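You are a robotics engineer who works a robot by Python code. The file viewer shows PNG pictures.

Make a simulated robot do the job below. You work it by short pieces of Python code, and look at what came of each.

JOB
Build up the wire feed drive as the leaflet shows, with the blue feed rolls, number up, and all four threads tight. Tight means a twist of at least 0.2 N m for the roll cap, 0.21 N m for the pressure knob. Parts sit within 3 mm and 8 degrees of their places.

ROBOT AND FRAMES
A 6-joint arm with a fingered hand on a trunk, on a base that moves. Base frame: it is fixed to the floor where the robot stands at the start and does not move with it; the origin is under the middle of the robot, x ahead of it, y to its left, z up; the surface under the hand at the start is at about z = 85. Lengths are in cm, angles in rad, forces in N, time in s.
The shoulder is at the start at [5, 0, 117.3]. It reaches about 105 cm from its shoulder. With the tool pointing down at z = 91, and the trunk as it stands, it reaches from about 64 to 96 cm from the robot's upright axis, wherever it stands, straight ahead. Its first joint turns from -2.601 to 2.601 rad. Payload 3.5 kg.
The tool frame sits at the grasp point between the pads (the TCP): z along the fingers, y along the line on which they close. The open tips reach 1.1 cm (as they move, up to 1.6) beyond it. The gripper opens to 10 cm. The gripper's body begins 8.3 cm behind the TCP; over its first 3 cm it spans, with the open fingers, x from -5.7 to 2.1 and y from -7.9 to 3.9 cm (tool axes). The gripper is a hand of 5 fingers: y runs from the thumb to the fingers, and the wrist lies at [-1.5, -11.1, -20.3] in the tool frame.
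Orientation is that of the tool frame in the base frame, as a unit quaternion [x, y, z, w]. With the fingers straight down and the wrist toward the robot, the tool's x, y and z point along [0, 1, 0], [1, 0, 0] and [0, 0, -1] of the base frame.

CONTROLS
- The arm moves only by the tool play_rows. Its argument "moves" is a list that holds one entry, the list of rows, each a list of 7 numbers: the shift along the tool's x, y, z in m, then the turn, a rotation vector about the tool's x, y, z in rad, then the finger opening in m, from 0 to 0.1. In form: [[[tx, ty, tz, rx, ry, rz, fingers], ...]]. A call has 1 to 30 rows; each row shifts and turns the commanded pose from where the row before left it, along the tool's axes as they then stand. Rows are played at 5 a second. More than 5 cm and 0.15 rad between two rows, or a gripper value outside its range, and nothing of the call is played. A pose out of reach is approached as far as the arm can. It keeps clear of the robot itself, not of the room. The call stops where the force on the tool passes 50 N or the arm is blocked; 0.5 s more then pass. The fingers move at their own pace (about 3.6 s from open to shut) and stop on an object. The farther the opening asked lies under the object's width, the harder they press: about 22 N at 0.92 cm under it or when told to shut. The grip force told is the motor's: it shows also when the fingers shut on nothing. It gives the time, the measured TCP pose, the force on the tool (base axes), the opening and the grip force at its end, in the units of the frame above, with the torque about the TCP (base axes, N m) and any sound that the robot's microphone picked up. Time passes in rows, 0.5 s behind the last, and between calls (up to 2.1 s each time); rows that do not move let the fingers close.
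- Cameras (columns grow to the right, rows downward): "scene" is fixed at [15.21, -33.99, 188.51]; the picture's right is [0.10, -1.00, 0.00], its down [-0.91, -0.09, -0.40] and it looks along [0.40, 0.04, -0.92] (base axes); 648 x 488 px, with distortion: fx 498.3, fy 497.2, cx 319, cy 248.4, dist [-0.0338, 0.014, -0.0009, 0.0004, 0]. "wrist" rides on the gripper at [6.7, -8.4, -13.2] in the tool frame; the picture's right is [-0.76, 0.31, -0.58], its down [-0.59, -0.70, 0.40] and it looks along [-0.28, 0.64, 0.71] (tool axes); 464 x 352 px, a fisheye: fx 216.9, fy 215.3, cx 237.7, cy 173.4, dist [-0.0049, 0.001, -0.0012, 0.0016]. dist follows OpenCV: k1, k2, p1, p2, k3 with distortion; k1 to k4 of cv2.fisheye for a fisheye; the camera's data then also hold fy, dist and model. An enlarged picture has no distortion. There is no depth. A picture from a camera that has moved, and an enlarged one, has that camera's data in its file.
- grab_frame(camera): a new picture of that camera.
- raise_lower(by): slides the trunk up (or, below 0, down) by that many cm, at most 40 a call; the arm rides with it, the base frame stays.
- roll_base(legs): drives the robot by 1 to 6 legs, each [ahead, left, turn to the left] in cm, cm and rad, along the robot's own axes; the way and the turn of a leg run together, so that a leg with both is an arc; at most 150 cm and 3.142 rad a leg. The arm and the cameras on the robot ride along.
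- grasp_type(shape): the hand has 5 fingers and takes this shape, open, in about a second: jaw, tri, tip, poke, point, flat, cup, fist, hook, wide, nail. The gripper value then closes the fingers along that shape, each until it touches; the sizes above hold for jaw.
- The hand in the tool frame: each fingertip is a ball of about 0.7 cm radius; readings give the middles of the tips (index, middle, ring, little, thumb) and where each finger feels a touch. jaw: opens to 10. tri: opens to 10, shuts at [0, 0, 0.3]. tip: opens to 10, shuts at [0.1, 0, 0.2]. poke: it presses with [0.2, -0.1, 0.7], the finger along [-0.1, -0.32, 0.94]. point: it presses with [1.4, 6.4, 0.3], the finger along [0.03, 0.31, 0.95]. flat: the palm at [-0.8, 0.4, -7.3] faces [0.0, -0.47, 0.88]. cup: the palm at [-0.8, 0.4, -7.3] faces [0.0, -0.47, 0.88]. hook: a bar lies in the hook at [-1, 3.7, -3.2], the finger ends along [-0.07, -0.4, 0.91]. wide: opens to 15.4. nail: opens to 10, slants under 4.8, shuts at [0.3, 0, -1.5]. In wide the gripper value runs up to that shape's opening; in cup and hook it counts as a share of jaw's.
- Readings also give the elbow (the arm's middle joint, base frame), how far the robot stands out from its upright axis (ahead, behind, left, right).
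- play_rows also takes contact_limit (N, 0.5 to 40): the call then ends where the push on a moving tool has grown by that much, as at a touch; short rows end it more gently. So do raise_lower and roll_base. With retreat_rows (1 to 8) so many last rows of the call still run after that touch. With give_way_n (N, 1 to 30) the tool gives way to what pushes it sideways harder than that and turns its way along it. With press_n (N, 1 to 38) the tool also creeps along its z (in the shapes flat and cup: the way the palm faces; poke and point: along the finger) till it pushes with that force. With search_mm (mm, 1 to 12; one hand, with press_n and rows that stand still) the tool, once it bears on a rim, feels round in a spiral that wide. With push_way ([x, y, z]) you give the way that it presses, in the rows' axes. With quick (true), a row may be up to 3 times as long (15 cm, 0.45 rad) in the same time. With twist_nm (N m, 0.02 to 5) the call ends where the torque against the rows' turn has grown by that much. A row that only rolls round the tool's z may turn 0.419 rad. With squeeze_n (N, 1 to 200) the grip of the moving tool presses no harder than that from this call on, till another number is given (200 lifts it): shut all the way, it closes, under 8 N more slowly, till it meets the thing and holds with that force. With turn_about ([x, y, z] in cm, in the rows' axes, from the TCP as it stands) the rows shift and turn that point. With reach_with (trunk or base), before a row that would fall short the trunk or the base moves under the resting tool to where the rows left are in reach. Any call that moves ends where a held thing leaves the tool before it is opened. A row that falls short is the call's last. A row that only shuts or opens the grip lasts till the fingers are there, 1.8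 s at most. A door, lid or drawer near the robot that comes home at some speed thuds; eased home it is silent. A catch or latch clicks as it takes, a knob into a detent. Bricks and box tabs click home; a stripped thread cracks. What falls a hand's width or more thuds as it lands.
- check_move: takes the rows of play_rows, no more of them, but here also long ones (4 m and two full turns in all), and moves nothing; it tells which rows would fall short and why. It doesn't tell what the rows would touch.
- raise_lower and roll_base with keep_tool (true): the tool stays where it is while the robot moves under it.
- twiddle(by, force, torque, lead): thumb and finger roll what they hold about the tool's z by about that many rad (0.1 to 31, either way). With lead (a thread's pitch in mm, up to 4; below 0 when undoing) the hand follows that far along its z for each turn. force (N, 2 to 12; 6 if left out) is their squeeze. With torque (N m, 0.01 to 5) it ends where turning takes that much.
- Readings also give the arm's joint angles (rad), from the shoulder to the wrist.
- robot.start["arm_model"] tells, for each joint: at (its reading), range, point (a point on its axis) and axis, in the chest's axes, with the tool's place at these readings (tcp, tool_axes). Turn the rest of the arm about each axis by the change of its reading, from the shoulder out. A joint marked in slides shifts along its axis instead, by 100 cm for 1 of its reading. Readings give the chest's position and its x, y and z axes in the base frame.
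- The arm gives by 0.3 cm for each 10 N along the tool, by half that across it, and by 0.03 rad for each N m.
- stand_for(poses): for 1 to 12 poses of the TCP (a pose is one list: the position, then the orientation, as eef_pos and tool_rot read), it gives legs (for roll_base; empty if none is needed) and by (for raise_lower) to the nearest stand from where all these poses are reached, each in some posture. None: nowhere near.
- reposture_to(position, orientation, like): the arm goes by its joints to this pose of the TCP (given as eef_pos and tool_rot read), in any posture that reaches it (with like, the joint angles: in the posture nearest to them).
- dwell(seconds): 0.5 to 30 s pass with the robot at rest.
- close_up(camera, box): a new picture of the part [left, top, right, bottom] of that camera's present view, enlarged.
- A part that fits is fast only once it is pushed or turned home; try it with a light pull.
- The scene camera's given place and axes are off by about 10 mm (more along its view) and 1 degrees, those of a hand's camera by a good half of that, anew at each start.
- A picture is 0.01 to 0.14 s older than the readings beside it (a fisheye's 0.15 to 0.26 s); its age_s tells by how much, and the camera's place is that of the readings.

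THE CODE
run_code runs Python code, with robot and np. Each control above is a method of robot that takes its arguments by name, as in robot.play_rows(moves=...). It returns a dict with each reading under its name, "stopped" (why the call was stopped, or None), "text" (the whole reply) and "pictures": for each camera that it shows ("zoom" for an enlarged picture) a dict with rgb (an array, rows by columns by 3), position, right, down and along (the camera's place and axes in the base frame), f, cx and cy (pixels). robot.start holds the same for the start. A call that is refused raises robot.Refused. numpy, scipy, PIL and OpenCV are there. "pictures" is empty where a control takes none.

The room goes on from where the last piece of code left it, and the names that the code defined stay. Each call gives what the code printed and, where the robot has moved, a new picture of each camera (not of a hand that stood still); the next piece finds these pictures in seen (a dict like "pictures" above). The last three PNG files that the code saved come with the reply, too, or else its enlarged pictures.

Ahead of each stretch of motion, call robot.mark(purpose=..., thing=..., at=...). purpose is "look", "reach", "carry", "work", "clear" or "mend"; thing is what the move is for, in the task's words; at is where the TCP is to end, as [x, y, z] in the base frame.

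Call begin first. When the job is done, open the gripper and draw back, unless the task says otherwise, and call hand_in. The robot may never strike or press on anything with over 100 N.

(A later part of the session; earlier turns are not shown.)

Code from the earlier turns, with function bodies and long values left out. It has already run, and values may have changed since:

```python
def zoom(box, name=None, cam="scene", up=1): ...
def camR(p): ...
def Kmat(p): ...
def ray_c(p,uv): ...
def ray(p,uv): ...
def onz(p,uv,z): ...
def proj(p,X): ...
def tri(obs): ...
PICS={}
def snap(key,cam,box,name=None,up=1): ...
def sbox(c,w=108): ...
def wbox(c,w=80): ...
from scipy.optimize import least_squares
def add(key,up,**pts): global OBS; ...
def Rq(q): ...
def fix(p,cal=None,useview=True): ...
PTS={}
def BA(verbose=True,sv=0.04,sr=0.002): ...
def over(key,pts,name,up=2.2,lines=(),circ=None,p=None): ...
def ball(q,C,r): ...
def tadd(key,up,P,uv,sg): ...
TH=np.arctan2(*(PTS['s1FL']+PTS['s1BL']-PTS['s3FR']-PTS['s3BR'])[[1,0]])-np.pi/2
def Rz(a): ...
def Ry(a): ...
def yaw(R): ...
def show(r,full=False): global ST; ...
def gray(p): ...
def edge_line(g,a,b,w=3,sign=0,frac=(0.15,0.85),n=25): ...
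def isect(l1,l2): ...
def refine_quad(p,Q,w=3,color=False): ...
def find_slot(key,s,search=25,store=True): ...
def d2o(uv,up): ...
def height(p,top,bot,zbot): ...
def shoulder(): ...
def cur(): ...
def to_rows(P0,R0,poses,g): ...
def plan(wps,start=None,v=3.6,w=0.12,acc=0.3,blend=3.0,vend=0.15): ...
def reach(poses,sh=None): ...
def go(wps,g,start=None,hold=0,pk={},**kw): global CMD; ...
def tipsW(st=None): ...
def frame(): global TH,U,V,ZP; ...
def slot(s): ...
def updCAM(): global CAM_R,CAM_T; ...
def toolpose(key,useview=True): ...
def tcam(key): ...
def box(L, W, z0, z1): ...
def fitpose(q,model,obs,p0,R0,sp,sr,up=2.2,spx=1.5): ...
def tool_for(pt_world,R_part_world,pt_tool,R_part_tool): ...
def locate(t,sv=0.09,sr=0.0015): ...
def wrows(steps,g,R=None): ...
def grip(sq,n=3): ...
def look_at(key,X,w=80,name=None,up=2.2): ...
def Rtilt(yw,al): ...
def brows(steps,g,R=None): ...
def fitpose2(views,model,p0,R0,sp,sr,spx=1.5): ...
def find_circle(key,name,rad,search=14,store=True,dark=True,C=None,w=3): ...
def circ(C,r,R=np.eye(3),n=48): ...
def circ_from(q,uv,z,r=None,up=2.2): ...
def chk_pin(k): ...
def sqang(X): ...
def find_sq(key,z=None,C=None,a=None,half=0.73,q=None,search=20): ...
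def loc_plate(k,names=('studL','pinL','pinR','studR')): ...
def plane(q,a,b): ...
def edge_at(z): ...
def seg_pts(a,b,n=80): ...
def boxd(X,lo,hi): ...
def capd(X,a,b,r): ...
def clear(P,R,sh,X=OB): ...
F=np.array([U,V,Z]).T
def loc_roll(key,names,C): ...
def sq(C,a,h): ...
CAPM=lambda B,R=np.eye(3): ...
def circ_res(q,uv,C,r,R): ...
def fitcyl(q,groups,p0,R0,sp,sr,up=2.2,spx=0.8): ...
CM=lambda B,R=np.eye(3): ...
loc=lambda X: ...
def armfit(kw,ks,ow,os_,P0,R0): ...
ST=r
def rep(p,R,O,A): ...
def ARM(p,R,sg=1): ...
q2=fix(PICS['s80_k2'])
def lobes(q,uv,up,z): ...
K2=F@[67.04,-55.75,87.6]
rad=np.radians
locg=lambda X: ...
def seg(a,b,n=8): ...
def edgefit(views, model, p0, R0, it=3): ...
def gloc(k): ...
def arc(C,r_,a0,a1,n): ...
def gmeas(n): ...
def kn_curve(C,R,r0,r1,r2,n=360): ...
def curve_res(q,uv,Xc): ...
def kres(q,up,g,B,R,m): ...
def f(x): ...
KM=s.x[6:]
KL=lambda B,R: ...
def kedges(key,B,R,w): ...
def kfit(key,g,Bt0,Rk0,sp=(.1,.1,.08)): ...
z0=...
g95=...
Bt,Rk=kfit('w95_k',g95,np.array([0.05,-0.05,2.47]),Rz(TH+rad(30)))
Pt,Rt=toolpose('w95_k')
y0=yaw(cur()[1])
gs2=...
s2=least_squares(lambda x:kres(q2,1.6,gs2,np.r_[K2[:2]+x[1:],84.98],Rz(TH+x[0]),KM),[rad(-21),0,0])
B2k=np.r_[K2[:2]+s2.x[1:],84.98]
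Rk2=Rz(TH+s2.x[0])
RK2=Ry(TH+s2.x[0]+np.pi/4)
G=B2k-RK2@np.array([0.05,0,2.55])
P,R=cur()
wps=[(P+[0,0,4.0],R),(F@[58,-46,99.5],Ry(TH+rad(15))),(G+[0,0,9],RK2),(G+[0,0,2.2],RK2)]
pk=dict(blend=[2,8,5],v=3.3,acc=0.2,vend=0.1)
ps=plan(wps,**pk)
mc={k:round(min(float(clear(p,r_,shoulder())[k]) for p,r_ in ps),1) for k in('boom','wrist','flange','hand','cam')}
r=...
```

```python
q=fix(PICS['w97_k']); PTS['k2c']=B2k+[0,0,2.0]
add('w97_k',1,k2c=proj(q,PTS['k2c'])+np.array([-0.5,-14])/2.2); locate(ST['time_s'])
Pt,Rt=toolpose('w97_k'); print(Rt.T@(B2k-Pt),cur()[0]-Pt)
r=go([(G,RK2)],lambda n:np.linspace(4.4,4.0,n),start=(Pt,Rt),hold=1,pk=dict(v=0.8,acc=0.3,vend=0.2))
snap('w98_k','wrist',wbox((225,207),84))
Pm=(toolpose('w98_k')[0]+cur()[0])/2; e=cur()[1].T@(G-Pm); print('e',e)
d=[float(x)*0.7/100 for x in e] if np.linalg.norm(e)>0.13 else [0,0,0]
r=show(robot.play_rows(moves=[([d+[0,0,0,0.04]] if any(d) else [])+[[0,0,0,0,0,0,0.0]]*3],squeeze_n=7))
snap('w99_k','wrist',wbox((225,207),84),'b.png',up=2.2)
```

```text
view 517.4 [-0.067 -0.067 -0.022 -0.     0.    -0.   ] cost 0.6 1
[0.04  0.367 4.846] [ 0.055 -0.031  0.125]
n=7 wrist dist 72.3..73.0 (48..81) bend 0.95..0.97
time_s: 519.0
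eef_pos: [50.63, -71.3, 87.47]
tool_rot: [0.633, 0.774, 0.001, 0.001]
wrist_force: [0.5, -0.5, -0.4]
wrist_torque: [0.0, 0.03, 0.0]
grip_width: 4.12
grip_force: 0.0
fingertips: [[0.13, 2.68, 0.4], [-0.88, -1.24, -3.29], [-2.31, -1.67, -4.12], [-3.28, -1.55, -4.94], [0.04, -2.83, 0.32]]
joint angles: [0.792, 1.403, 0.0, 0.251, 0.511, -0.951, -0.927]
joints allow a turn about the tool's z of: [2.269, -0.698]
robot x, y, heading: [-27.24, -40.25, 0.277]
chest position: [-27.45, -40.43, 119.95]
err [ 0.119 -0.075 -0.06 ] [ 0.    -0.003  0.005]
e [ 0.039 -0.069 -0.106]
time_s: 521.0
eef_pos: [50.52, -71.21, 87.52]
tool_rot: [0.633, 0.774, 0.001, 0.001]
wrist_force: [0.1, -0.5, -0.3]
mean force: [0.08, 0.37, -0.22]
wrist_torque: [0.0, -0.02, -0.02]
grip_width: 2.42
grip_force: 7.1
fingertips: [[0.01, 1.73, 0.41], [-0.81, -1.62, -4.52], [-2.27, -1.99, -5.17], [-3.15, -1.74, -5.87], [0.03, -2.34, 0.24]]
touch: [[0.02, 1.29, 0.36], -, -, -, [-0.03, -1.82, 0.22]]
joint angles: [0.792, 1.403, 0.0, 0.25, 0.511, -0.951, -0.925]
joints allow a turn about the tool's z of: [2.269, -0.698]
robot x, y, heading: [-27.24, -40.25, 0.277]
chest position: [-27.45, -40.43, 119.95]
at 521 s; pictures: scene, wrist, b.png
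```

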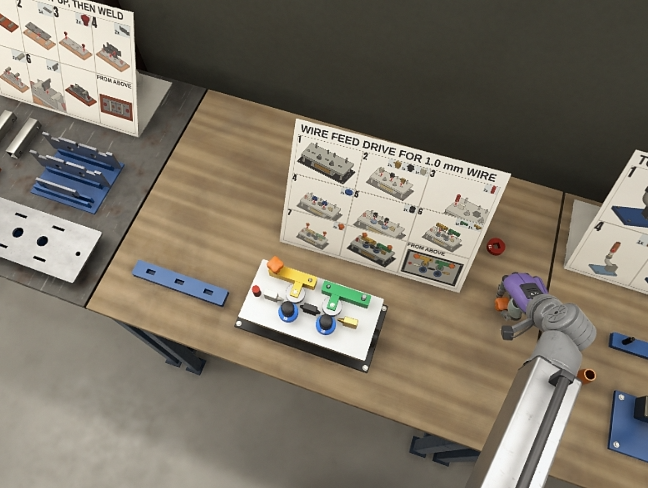

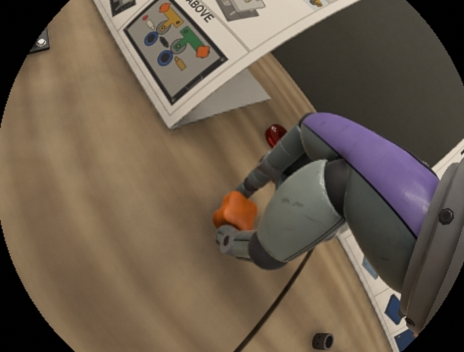

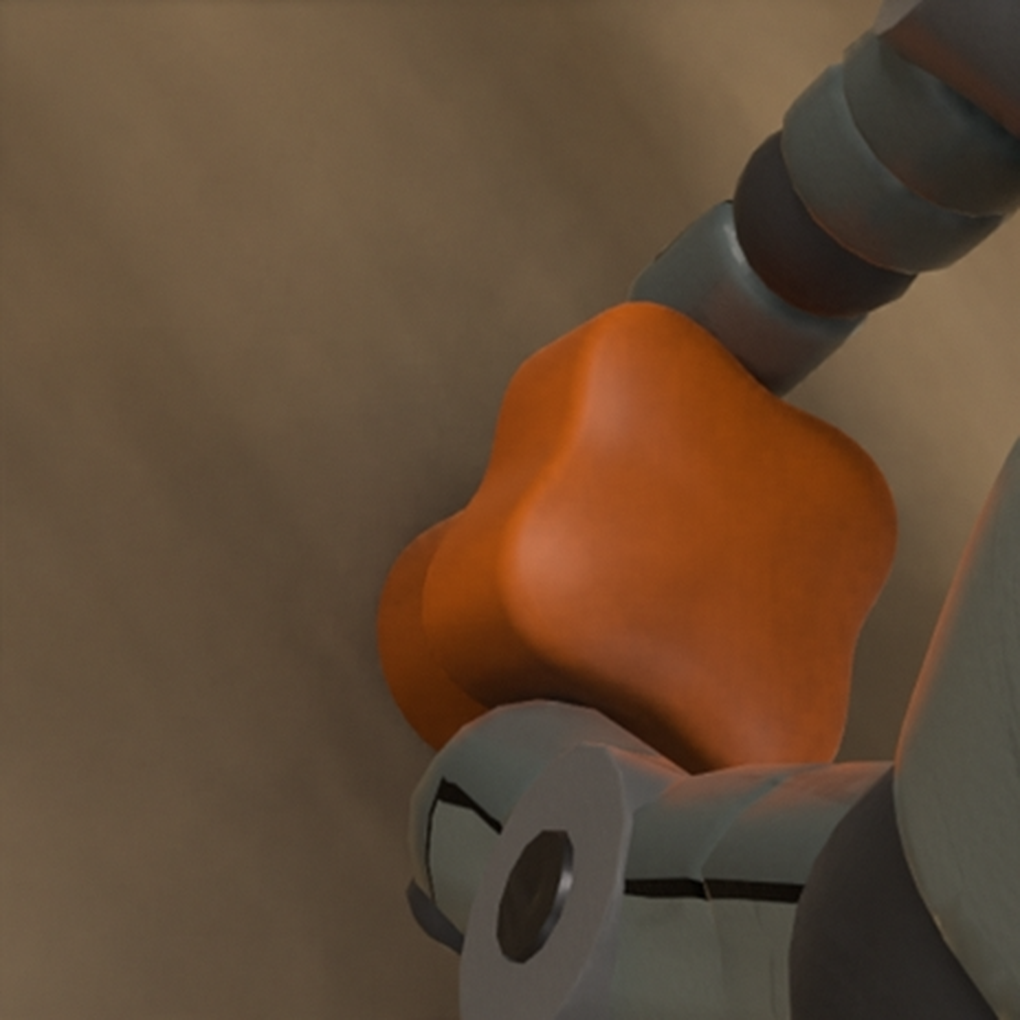

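```python
P,R=cur(); RS=Ry(TH+rad(20))
H=PTS['studR']+[0,0,1.5]-RS@np.array([-0.08,-0.27,2.52])
robot.mark(purpose='carry',thing='second pressure knob',at=[float(x) for x in PTS['studR']+[0,0,1.9]])
wps=[(P+F@[-2,0,11.5],R),(H+[0,0,2.0],RS),(H,RS)]; pk=dict(blend=[7,1.8],v=3.0,acc=0.2,vend=0.1)
ps=plan(wps,**pk); mc={k:round(min(float(clear(p,r_,shoulder())[k]) for p,r_ in ps),1) for k in('boom','wrist','flange','hand','cam')}; print(mc,reach(ps))
assert min(mc.values())>3
r=go(wps,0.0,hold=2,pk=pk)
snap('w100_k','wrist',wbox((221,211),84),'b.png',up=2.2)
look_at('w100_pinR',PTS['pinR'],50); over('w100_pinR',[PTS['pinR']],'c.png',lines=[circ(PTS['pinR'],0.25)])
look_at('w100_pinL',PTS['pinL'],50); over('w100_pinL',[PTS['pinL']],'a.png',lines=[circ(PTS['pinL'],0.25)])
```

```text
{'boom': 27.6, 'wrist': 20.2, 'flange': 11.2, 'hand': 4.9, 'cam': 16.2} n=19 wrist dist 59.1..72.8 (48..81) bend 0.92..1.06
n=21 wrist dist 59.1..72.8 (48..81) bend 0.92..1.06
time_s: 526.2
eef_pos: [47.47, -40.5, 98.99]
tool_rot: [0.676, 0.737, -0.003, -0.001]
wrist_force: [0.9, 0.1, -1.0]
mean force: [0.28, 0.01, -0.34]
wrist_torque: [-0.02, -0.02, 0.0]
grip_width: 2.47
grip_force: 6.9
fingertips: [[0.1, 1.82, 0.43], [-0.84, -1.45, -4.83], [-2.25, -1.98, -5.57], [-3.21, -1.7, -6.27], [0.03, -2.34, 0.24]]
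touch: [[0.03, 1.29, 0.4], -, -, -, [0.07, -1.78, 0.28]]
joint angles: [0.339, 1.564, 0.0, 0.115, 0.115, -0.932, -0.194]
joints allow a turn about the tool's z of: [2.269, -2.094]
robot x, y, heading: [-27.24, -40.25, 0.277]
chest position: [-27.34, -40.39, 119.86]
err [0.154 0.12  0.002] [-0.003  0.006 -0.002]
at 526 s; pictures: scene, wrist, b.png, c.png, a.png
```

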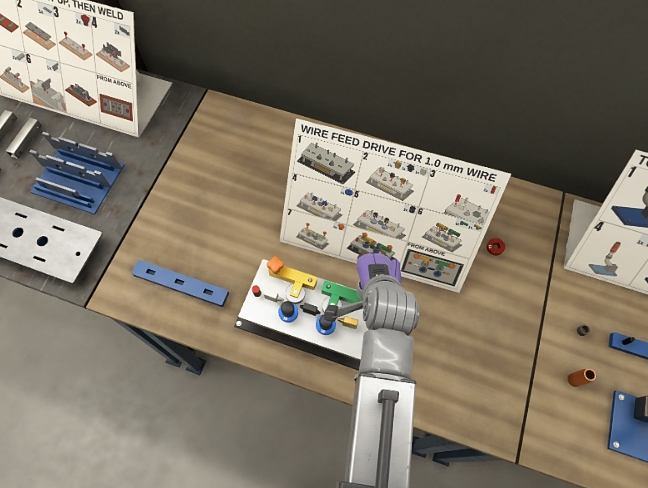

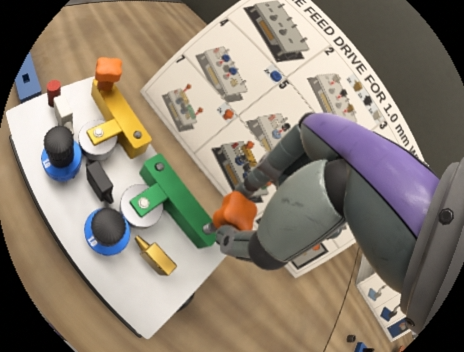

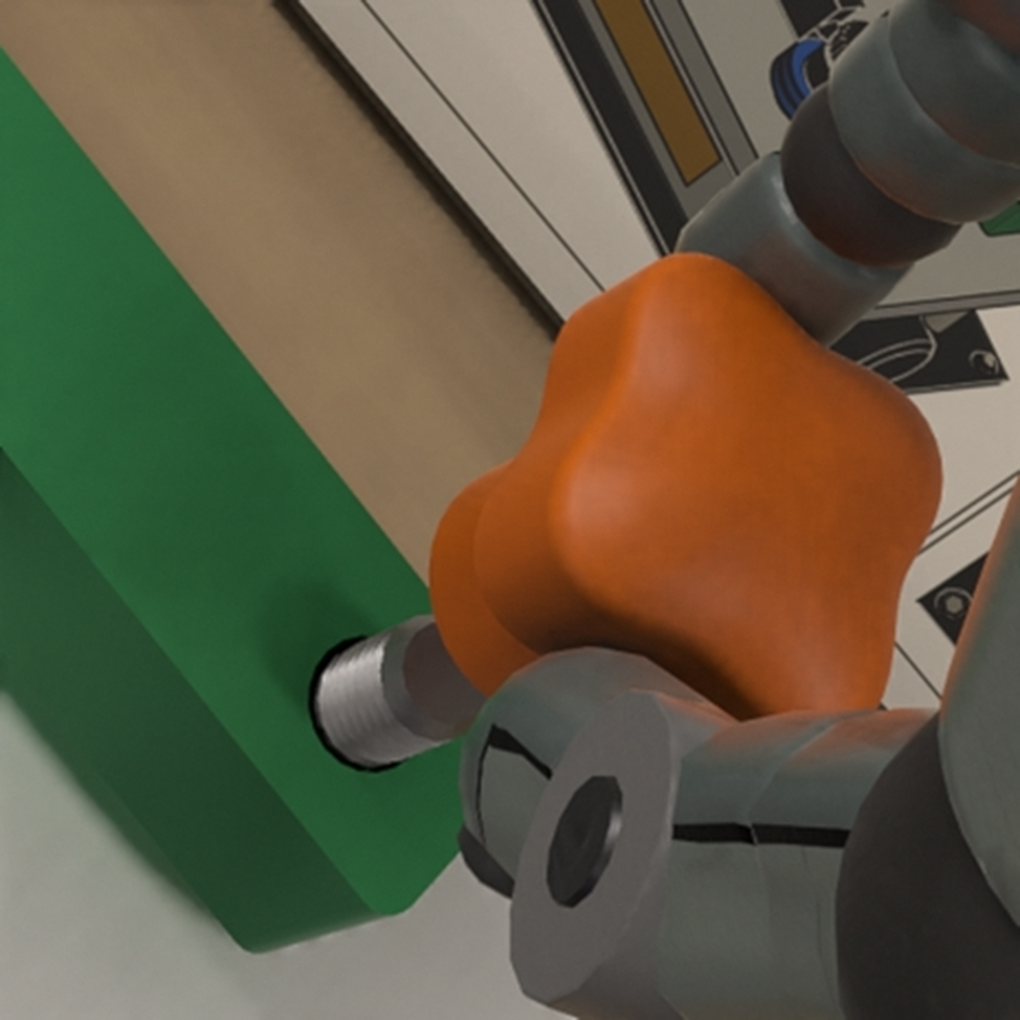

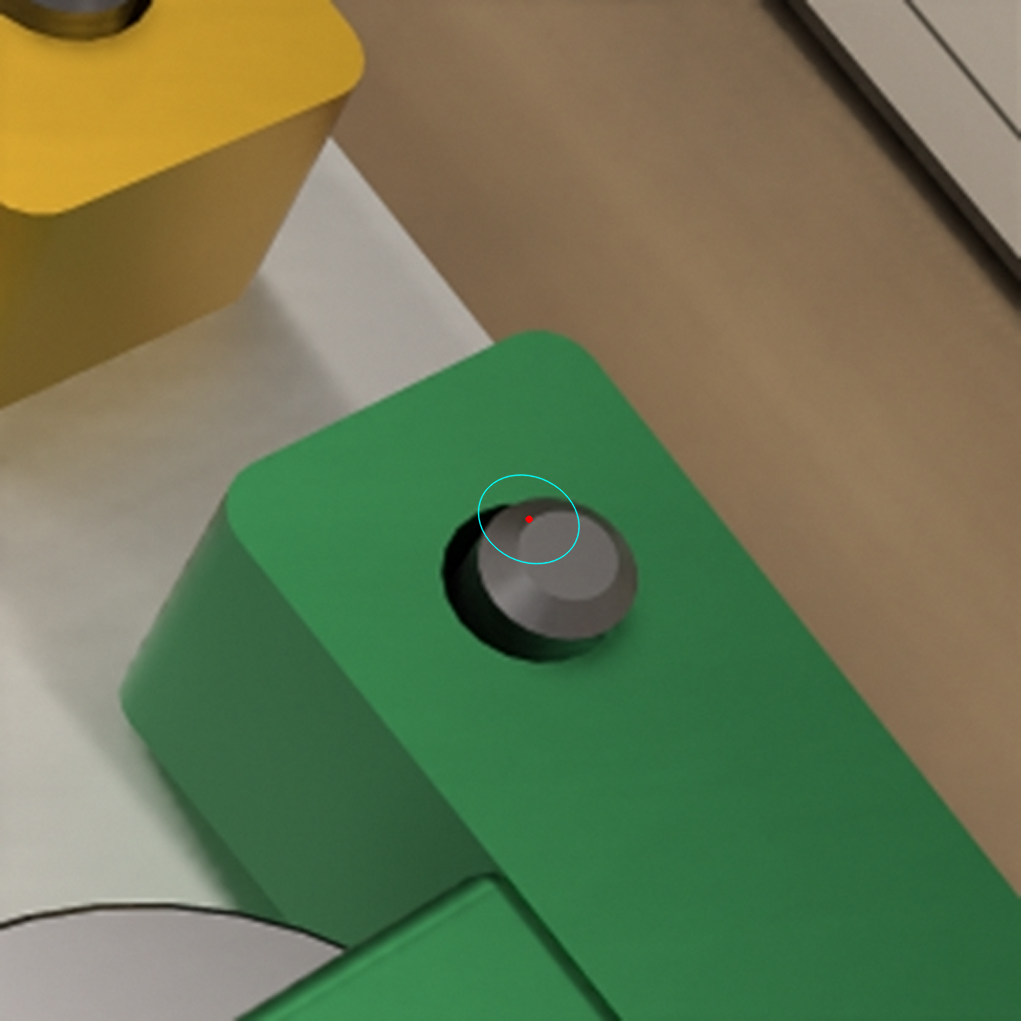

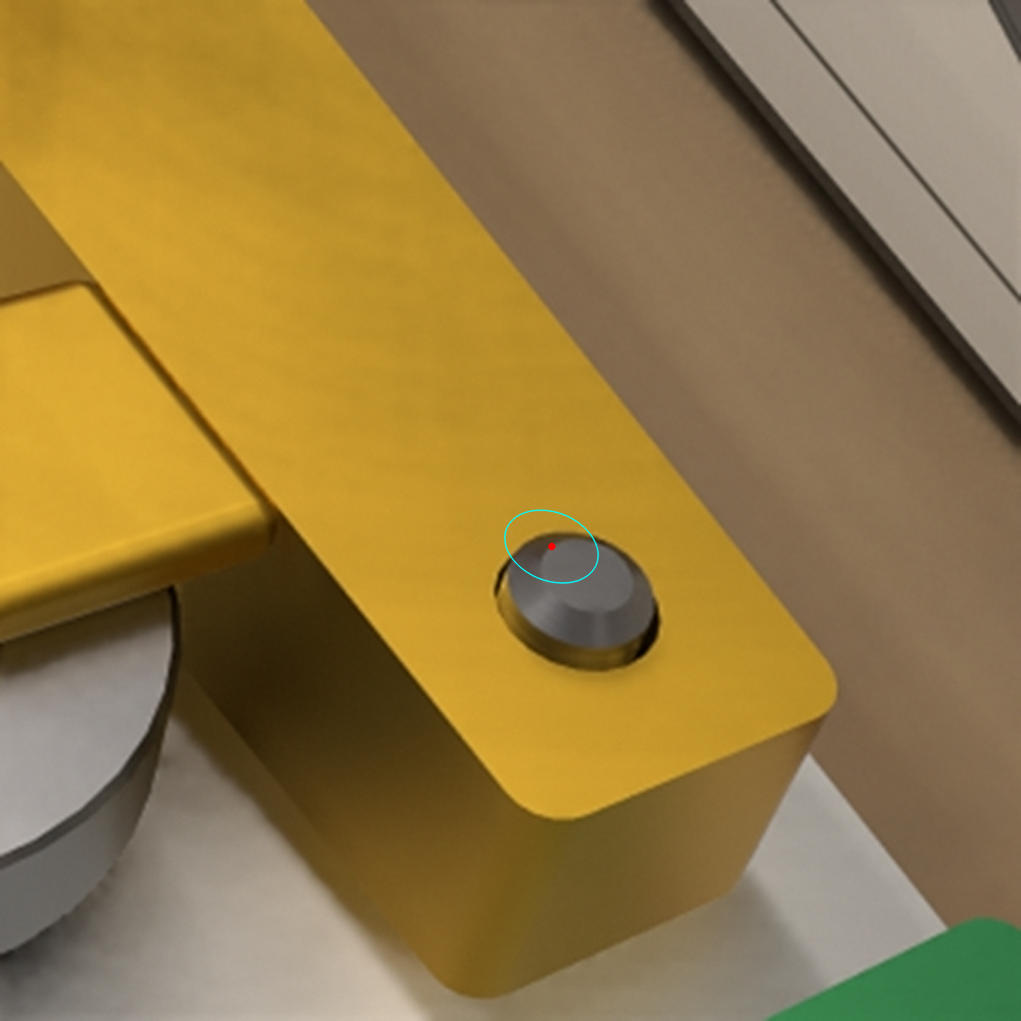

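```python
add('w100_pinR',2.2,pinR=(568,555)); add('w100_pinL',2.2,pinL=(587,574)); add('w100_k',2.2,studR=(448,673)); locate(ST['time_s'],sv=0.12)
g100=dict(top=[(688,253),(745,273),(810,336),(868,371),(915,405),(942,480),(925,543),(899,605),(892,672)],
 low=[(562,330),(548,383),(531,435),(498,478),(476,535),(486,592),(520,640)],base=[(455,498),(434,540),(429,585),(440,632),(465,675)])
Bt,Rk=kfit('w100_k',g100,np.array([-0.05,-0.27,2.52]),Rz(TH+rad(20-45)))
Pt,Rt=toolpose('w100_k'); B=Pt+Rt@Bt; print(F.T@(B-PTS['studR']))
over('w100_k',[PTS['studR']],'a.png',lines=KL(B,Rk)+[circ(PTS['studR'],0.4),circ(PTS['studR']-[0,0,1.05],0.49)])
PTS['gHole']=onz(fix(PICS['w100_k']),d2o([(368,704)],2.2),ZP+2.4)
if np.abs(Rk[:2,2]).max()<0.06 and np.linalg.norm((B-PTS['studR'])[:2])<0.7:
    Pn=PTS['studR']+[0,0,0.3]-Rt@Bt
    r=go([(Pn+[0,0,0.4],Rt),(Pn,Rt)],0.0,start=(Pt,Rt),hold=2,pk=dict(v=0.45,acc=0.3,vend=0.2,blend=0.3))
    snap('w101_k','wrist',wbox((221,211),84)); over('w101_k',[PTS['gHole']],'b.png',lines=[circ(PTS['gHole'],0.55)])
    look_at('w101_pinR',PTS['pinR'],50); find_circle('w101_pinR','pinR',0.25,25,dark=False,w=2)
    look_at('w101_pinL',PTS['pinL'],50); find_circle('w101_pinL','pinL',0.25,25,dark=False,w=2)
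    locate(ST['time_s']); over('w101_pinR',[PTS['pinR']],'c.png',lines=[circ(PTS['pinR'],0.25)])
    Pt,Rt=toolpose('w101_k'); over('w101_k',[PTS['gHole']],'b.png',lines=[circ(PTS['gHole'],0.55),circ(Pt+Rt@Bt,0.95)])
    print(F.T@(PTS['studR']-Pt-Rt@Bt))
```

```text
view 526.2 [ 0.002  0.246  0.021 -0.     0.     0.   ] cost 2.5 3
[ 1.2 -0.4 -0.2  0.4 -0.5  0.4  0.2 -0.  -0.8 -0.6  0.4  0.  -1.2 -0.4  1.  -0.6  0.1  0.1 -0.2  0.1  0.1]
B tool [-0.131 -0.3    2.456] axis [ 0.015 -0.005  1.   ]
[0.079 0.276 1.616]
n=8 wrist dist 59.2..59.3 (48..81) bend 0.91..0.93
time_s: 527.9
eef_pos: [47.31, -40.95, 97.84]
tool_rot: [0.676, 0.737, -0.003, -0.001]
wrist_force: [0.0, -0.5, -0.2]
mean force: [0.23, 0.11, -0.47]
wrist_torque: [0.01, 0.02, 0.02]
grip_width: 2.42
grip_force: 6.8
fingertips: [[0.1, 1.82, 0.43], [-0.84, -1.45, -4.83], [-2.25, -1.98, -5.57], [-3.21, -1.7, -6.27], [0.11, -2.29, 0.23]]
touch: [[0.04, 1.44, 0.44], -, -, -, [-0.02, -1.74, 0.26]]
joint angles: [0.346, 1.541, 0.0, 0.112, 0.122, -0.911, -0.206]
joints allow a turn about the tool's z of: [2.269, -2.094]
robot x, y, heading: [-27.24, -40.25, 0.277]
chest position: [-27.34, -40.39, 119.86]
err [-0.046 -0.386  0.117] [-0.002 -0.    -0.003]
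w101_pinR pinR score 20 shift [3.7   4.478] dr 0.0
w101_pinL pinL score 13 shift [1.499 2.256] dr 0.1
view 527.9 [ 0.029  0.052 -0.024 -0.    -0.    -0.   ] cost 0.6 2
[ 0.059  0.268 -0.405]
at 528 s; pictures: scene, wrist, a.png, c.png, b.png
```

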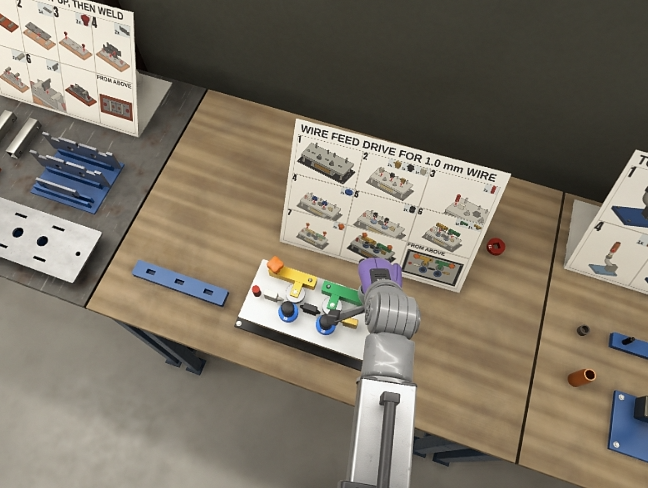

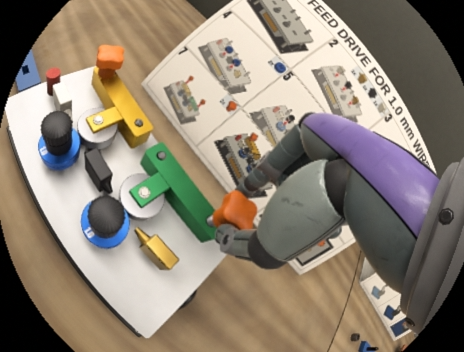

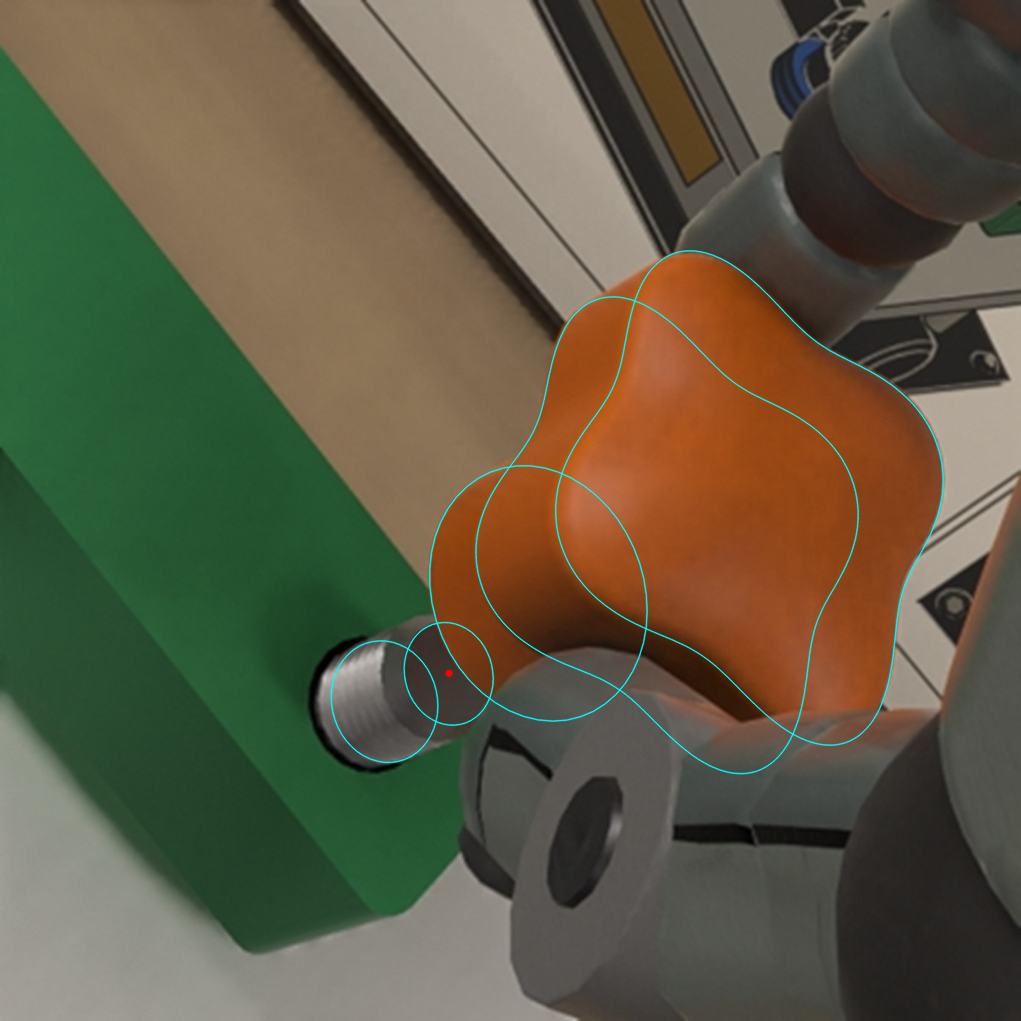

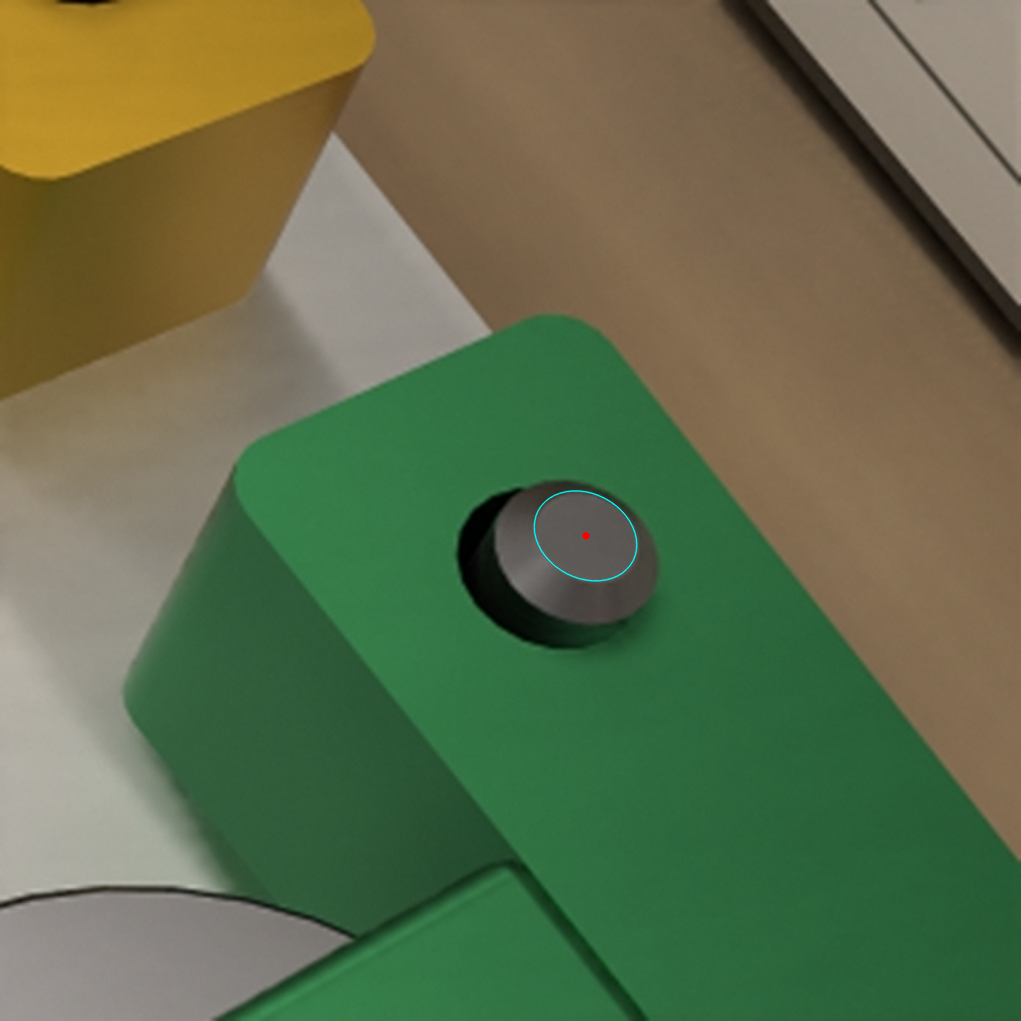

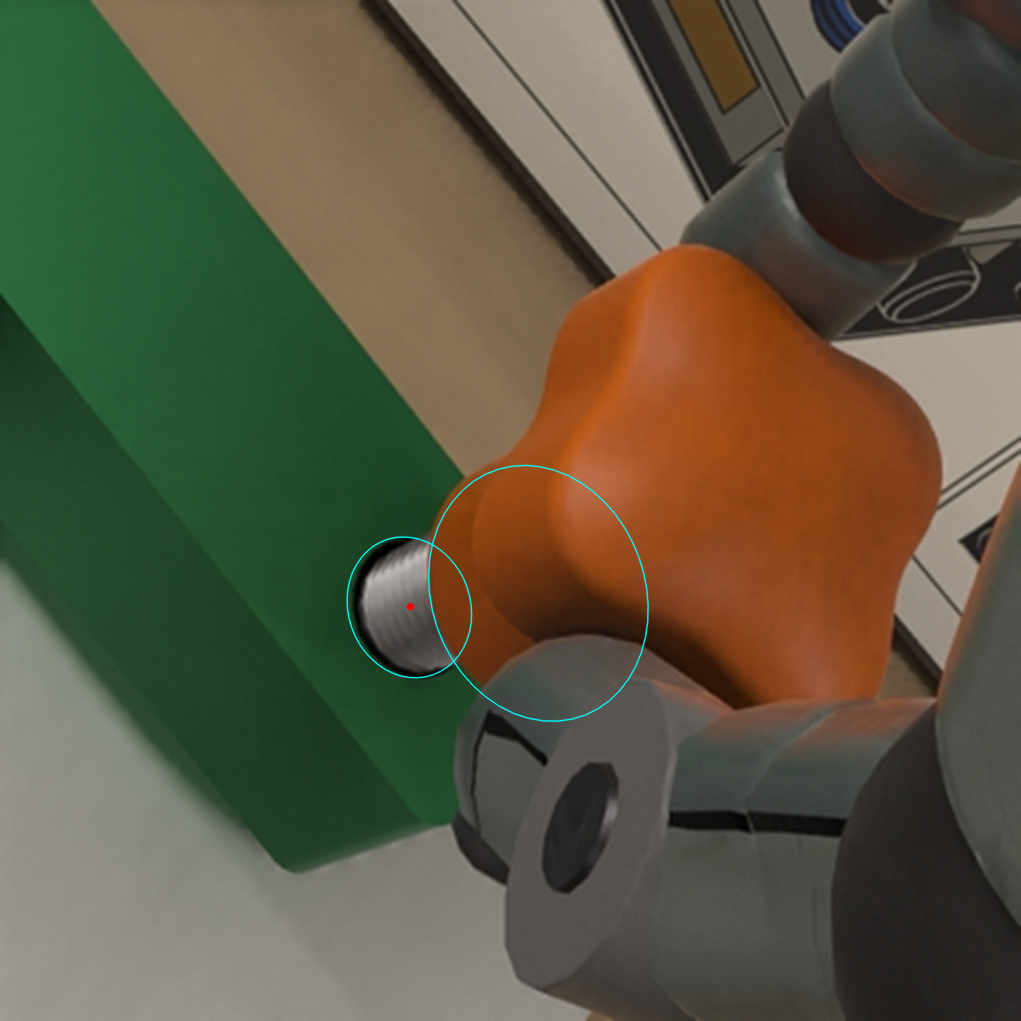

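```python
Bt2=Bt+[0.05,0.04,0]
steps=[[0.02,0.08,-0.03],[0.02,0.08,-0.07]]+[[0,0,-0.1]]*10
z0=cur()[0][2]
r=show(robot.play_rows(moves=[wrows(steps,0.0)],contact_limit=2.5))
print('went',z0-cur()[0][2])
snap('w102_k','wrist',wbox((221,211),84))
look_at('w102_pinR',PTS['pinR'],50); find_circle('w102_pinR','pinR',0.25,25,dark=False,w=2)
look_at('w102_pinL',PTS['pinL'],50); find_circle('w102_pinL','pinL',0.25,25,dark=False,w=2)
locate(ST['time_s']); Pt,Rt=toolpose('w102_k'); print(F.T@(PTS['studR']-Pt-Rt@Bt2))
over('w102_k',[],'b.png',lines=[circ(Pt+Rt@Bt2,0.95)])
```

```text
time_s: 530.5
eef_pos: [47.35, -40.75, 96.74]
tool_rot: [0.676, 0.737, -0.003, -0.001]
wrist_force: [-0.8, 0.4, 1.6]
wrist_torque: [0.0, 0.02, 0.03]
grip_width: 2.57
grip_force: 6.8
fingertips: [[0.14, 1.83, 0.36], [-0.84, -1.45, -4.83], [-2.25, -1.98, -5.57], [-3.21, -1.7, -6.27], [0.0, -2.25, 0.29]]
touch: [[0.09, 1.45, 0.4], -, -, -, [-0.03, -1.76, 0.3]]
joint angles: [0.342, 1.524, 0.0, 0.113, 0.122, -0.895, -0.202]
joints allow a turn about the tool's z of: [2.443, -2.094]
robot x, y, heading: [-27.24, -40.25, 0.277]
chest position: [-27.37, -40.39, 119.86]
went 1.1000000000000085
w102_pinR pinR score 17 shift [5.242 4.039] dr 0.2
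w102_pinL pinL score 9 shift [-16.236   9.327] dr 0.5
view 530.5 [ 0.083  0.01   0.016  0.001 -0.    -0.001] cost 25.5 2
[ 0.027 -0.015  0.559]
at 531 s; pictures: scene, wrist, b.png
```

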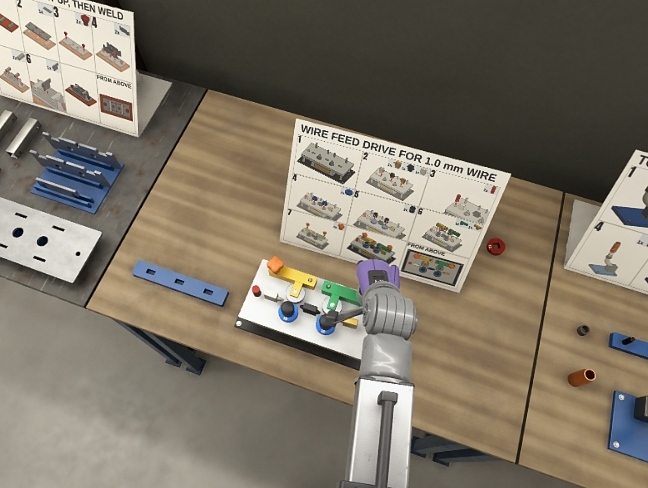

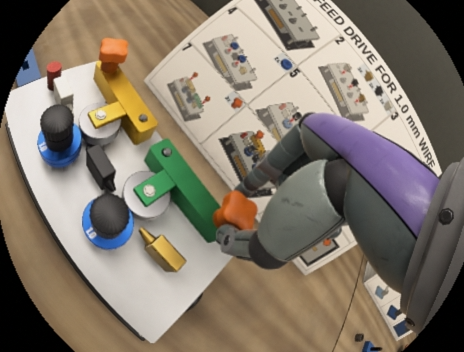

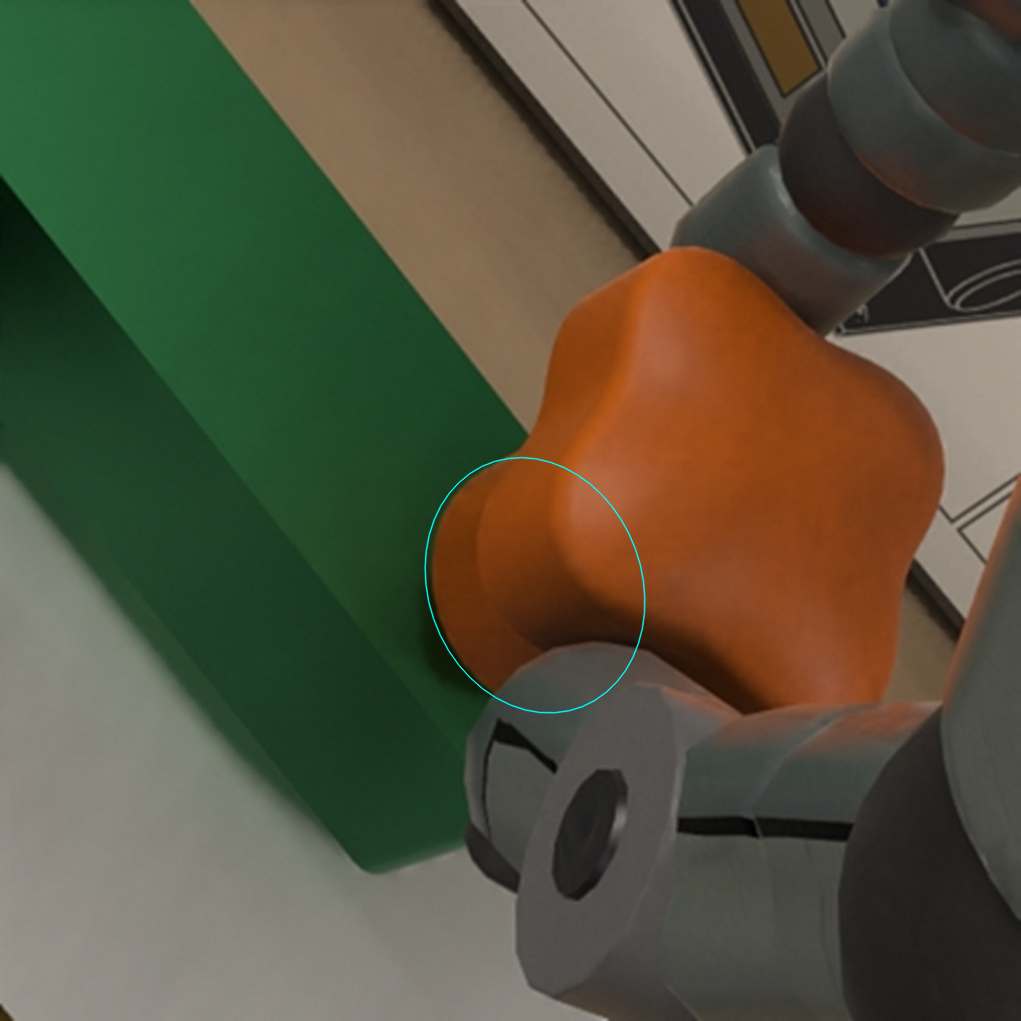

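```python
robot.mark(purpose='work',thing='second pressure knob',at=[float(x) for x in np.r_[PTS['studR'][:2],96.35]])
z0=cur()[0][2]
r=show(robot.play_rows(moves=[[[-0.0003,-0.0003,0,0,0,0,0.0]]+[[0,0,0,0,0,0,0.0]]*2],press_n=2))
print('went',z0-cur()[0][2], F.T@(cur()[0]-PTS['studR']))
if abs(z0-cur()[0][2])<0.35:
    z0=cur()[0][2]
    r=show(robot.twiddle(by=22,force=7,torque=0.07,lead=1.5))
    print('went',z0-cur()[0][2], F.T@(cur()[0]-PTS['studR']),np.degrees(yaw(cur()[1])-TH))
snap('w103_k','wrist',wbox((221,211),84))
look_at('w103_pinR',PTS['pinR'],50); find_circle('w103_pinR','pinR',0.25,25,dark=False,w=2); locate(ST['time_s'])
SEAT=np.r_[PTS['studR'][:2],ZP+2.4]
over('w103_k',[],'b.png',lines=[circ(SEAT,0.95)]); Pt,Rt=toolpose('w103_k'); print(Rt.T@(SEAT-Pt))
```

```text
time_s: 531.3
eef_pos: [47.32, -40.75, 96.72]
tool_rot: [0.676, 0.737, -0.003, -0.001]
wrist_force: [0.1, 0.0, 2.7]
mean force: [0.31, 0.2, 2.4]
wrist_torque: [-0.01, -0.02, 0.01]
grip_width: 2.57
grip_force: 7.6
fingertips: [[0.14, 1.83, 0.36], [-0.84, -1.45, -4.83], [-2.25, -1.98, -5.57], [-3.21, -1.7, -6.27], [0.0, -2.25, 0.29]]
touch: [[0.06, 1.44, 0.42], -, -, -, [-0.06, -1.71, 0.26]]
joint angles: [0.342, 1.524, 0.0, 0.113, 0.12, -0.894, -0.202]
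joints allow a turn about the tool's z of: [2.443, -2.094]
robot x, y, heading: [-27.24, -40.25, 0.277]
chest position: [-27.36, -40.39, 119.86]
went 0.01999999999999602 [0.264 0.043 1.752]
time_s: 575.1
eef_pos: [47.31, -40.69, 96.45]
tool_rot: [0.676, 0.737, -0.002, -0.004]
wrist_force: [0.3, -0.5, 0.7]
wrist_torque: [0.01, 0.0, 0.02]
grip_width: 3.43
grip_force: 0.0
fingertips: [[-0.06, 2.25, 0.36], [-0.84, -1.24, -3.89], [-2.36, -1.86, -4.53], [-3.29, -1.62, -5.4], [0.05, -2.67, 0.29]]
joint angles: [0.342, 1.517, 0.0, 0.113, 0.12, -0.887, -0.199]
robot x, y, heading: [-27.24, -40.25, 0.277]
chest position: [-27.35, -40.4, 119.86]
fingers rolled: 14.765
strokes: 22
stopped: the twist at the wrist rose to the torque asked for
went 0.269999999999996 [0.238 0.098 1.482] 19.859636642740725
w103_pinR pinR score 17 shift [0.847 2.006] dr -0.0
view 575.1 [ 0.007  0.018  0.007  0.    -0.    -0.   ] cost 0.0 1
[-0.148 -0.253  2.378]
at 575 s; pictures: scene, wrist, b.png
```

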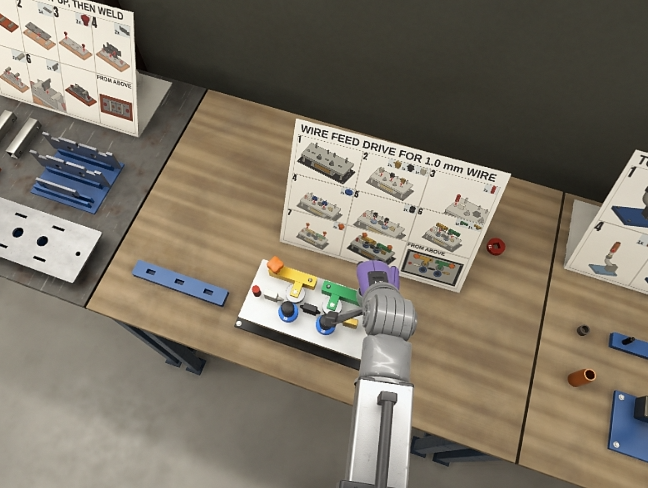

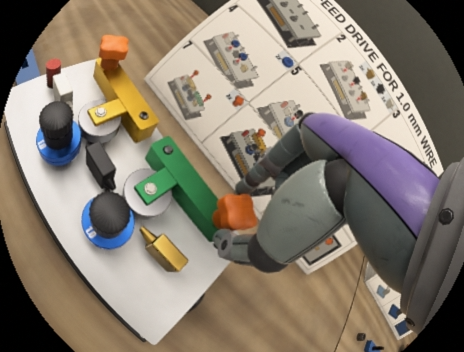

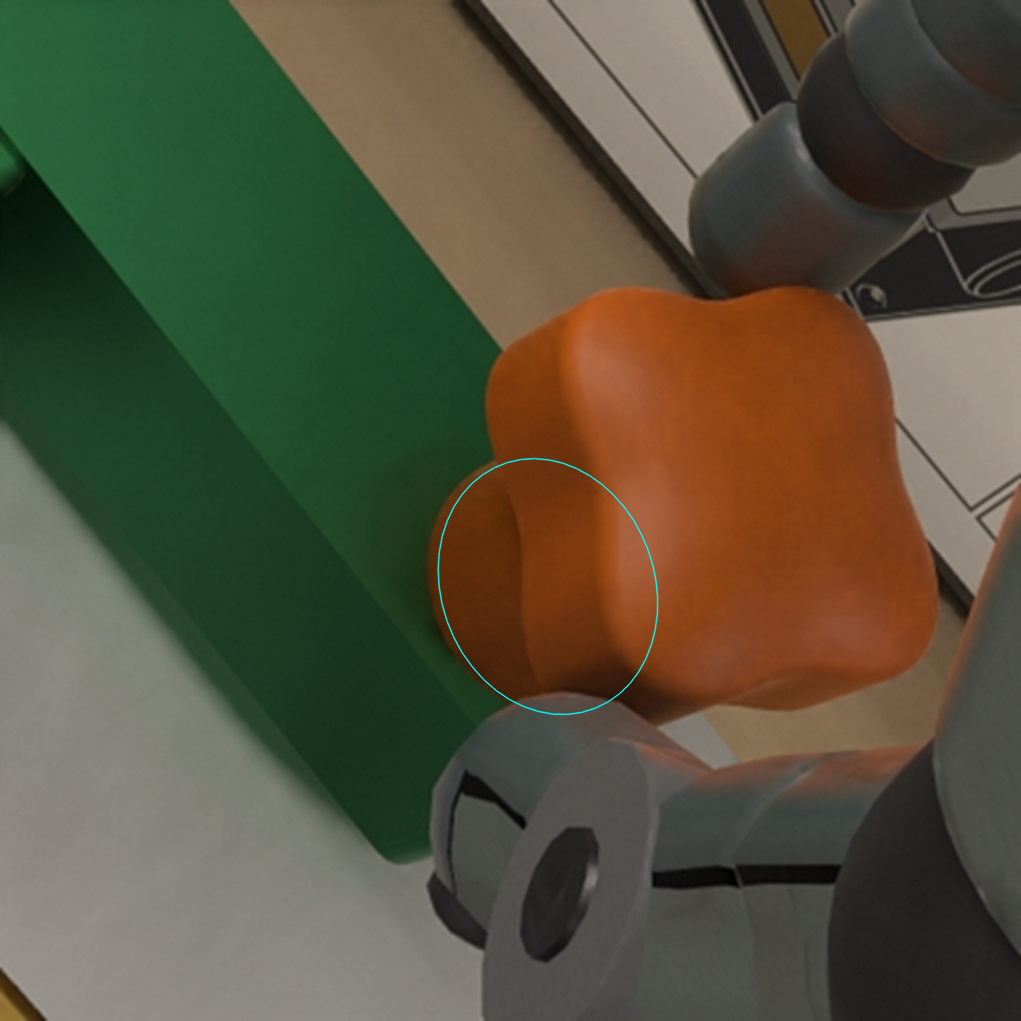

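```python
r=show(robot.play_rows(moves=[[[-0.0008,-0.0012,0,0,0,0,0.0]]+[[0,0,0,0,0,0,0.0]]*5],squeeze_n=13))
y0=yaw(cur()[1])
if np.linalg.norm(r['wrist_force'])<4.5 and ST['grip_force']>5:
    r=show(robot.play_rows(moves=[[[0,0,0,0,0,0.04,0.0]]*28],twist_nm=0.28,turn_about=[0.0,-0.1,0.0]))
print('turned',y0-yaw(cur()[1]), F.T@(cur()[0]-PTS['studR']))
snap('w104_k','wrist',wbox((221,209),84),'b.png',up=2.2)
```

```text
time_s: 576.8
eef_pos: [47.13, -40.85, 96.27]
tool_rot: [0.676, 0.737, -0.001, -0.003]
wrist_force: [1.1, -0.3, 0.8]
mean force: [1.31, 0.44, 0.0]
wrist_torque: [-0.01, -0.01, -0.01]
grip_width: 2.59
grip_force: 13.3
fingertips: [[0.08, 1.89, 0.43], [-0.79, -1.56, -4.61], [-2.38, -2.08, -5.25], [-3.07, -1.77, -6.09], [0.07, -2.2, 0.36]]
touch: [[0.05, 1.44, 0.38], -, -, -, [0.07, -1.71, 0.26]]
joint angles: [0.344, 1.515, 0.0, 0.112, 0.122, -0.883, -0.202]
joints allow a turn about the tool's z of: [2.443, -2.094]
robot x, y, heading: [-27.24, -40.25, 0.277]
chest position: [-27.32, -40.39, 119.86]
time_s: 580.4
eef_pos: [47.24, -40.5, 96.27]
tool_rot: [0.785, 0.62, 0.0, 0.0]
wrist_force: [1.3, 2.6, 0.1]
wrist_torque: [-0.01, 0.01, 0.28]
grip_width: 2.72
grip_force: 12.9
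fingertips: [[0.06, 1.78, 0.43], [-0.84, -1.55, -4.91], [-2.21, -1.94, -5.58], [-3.16, -1.67, -6.36], [0.16, -2.08, 0.28]]
touch: [[0.01, 1.38, 0.44], -, -, -, [-0.04, -1.65, 0.31]]
joint angles: [0.279, 1.513, 0.0, 0.108, -0.178, -0.887, 0.298]
joints allow a turn about the tool's z of: [2.094, -2.443]
robot x, y, heading: [-27.24, -40.25, 0.277]
chest position: [-27.32, -40.36, 119.86]
stopped in row 10: the torque grew by the amount asked; the commanded pose is now the measured one
turned 0.3201005482923376 [0.122 0.264 1.302]
at 580 s; pictures: scene, wrist, b.png
```

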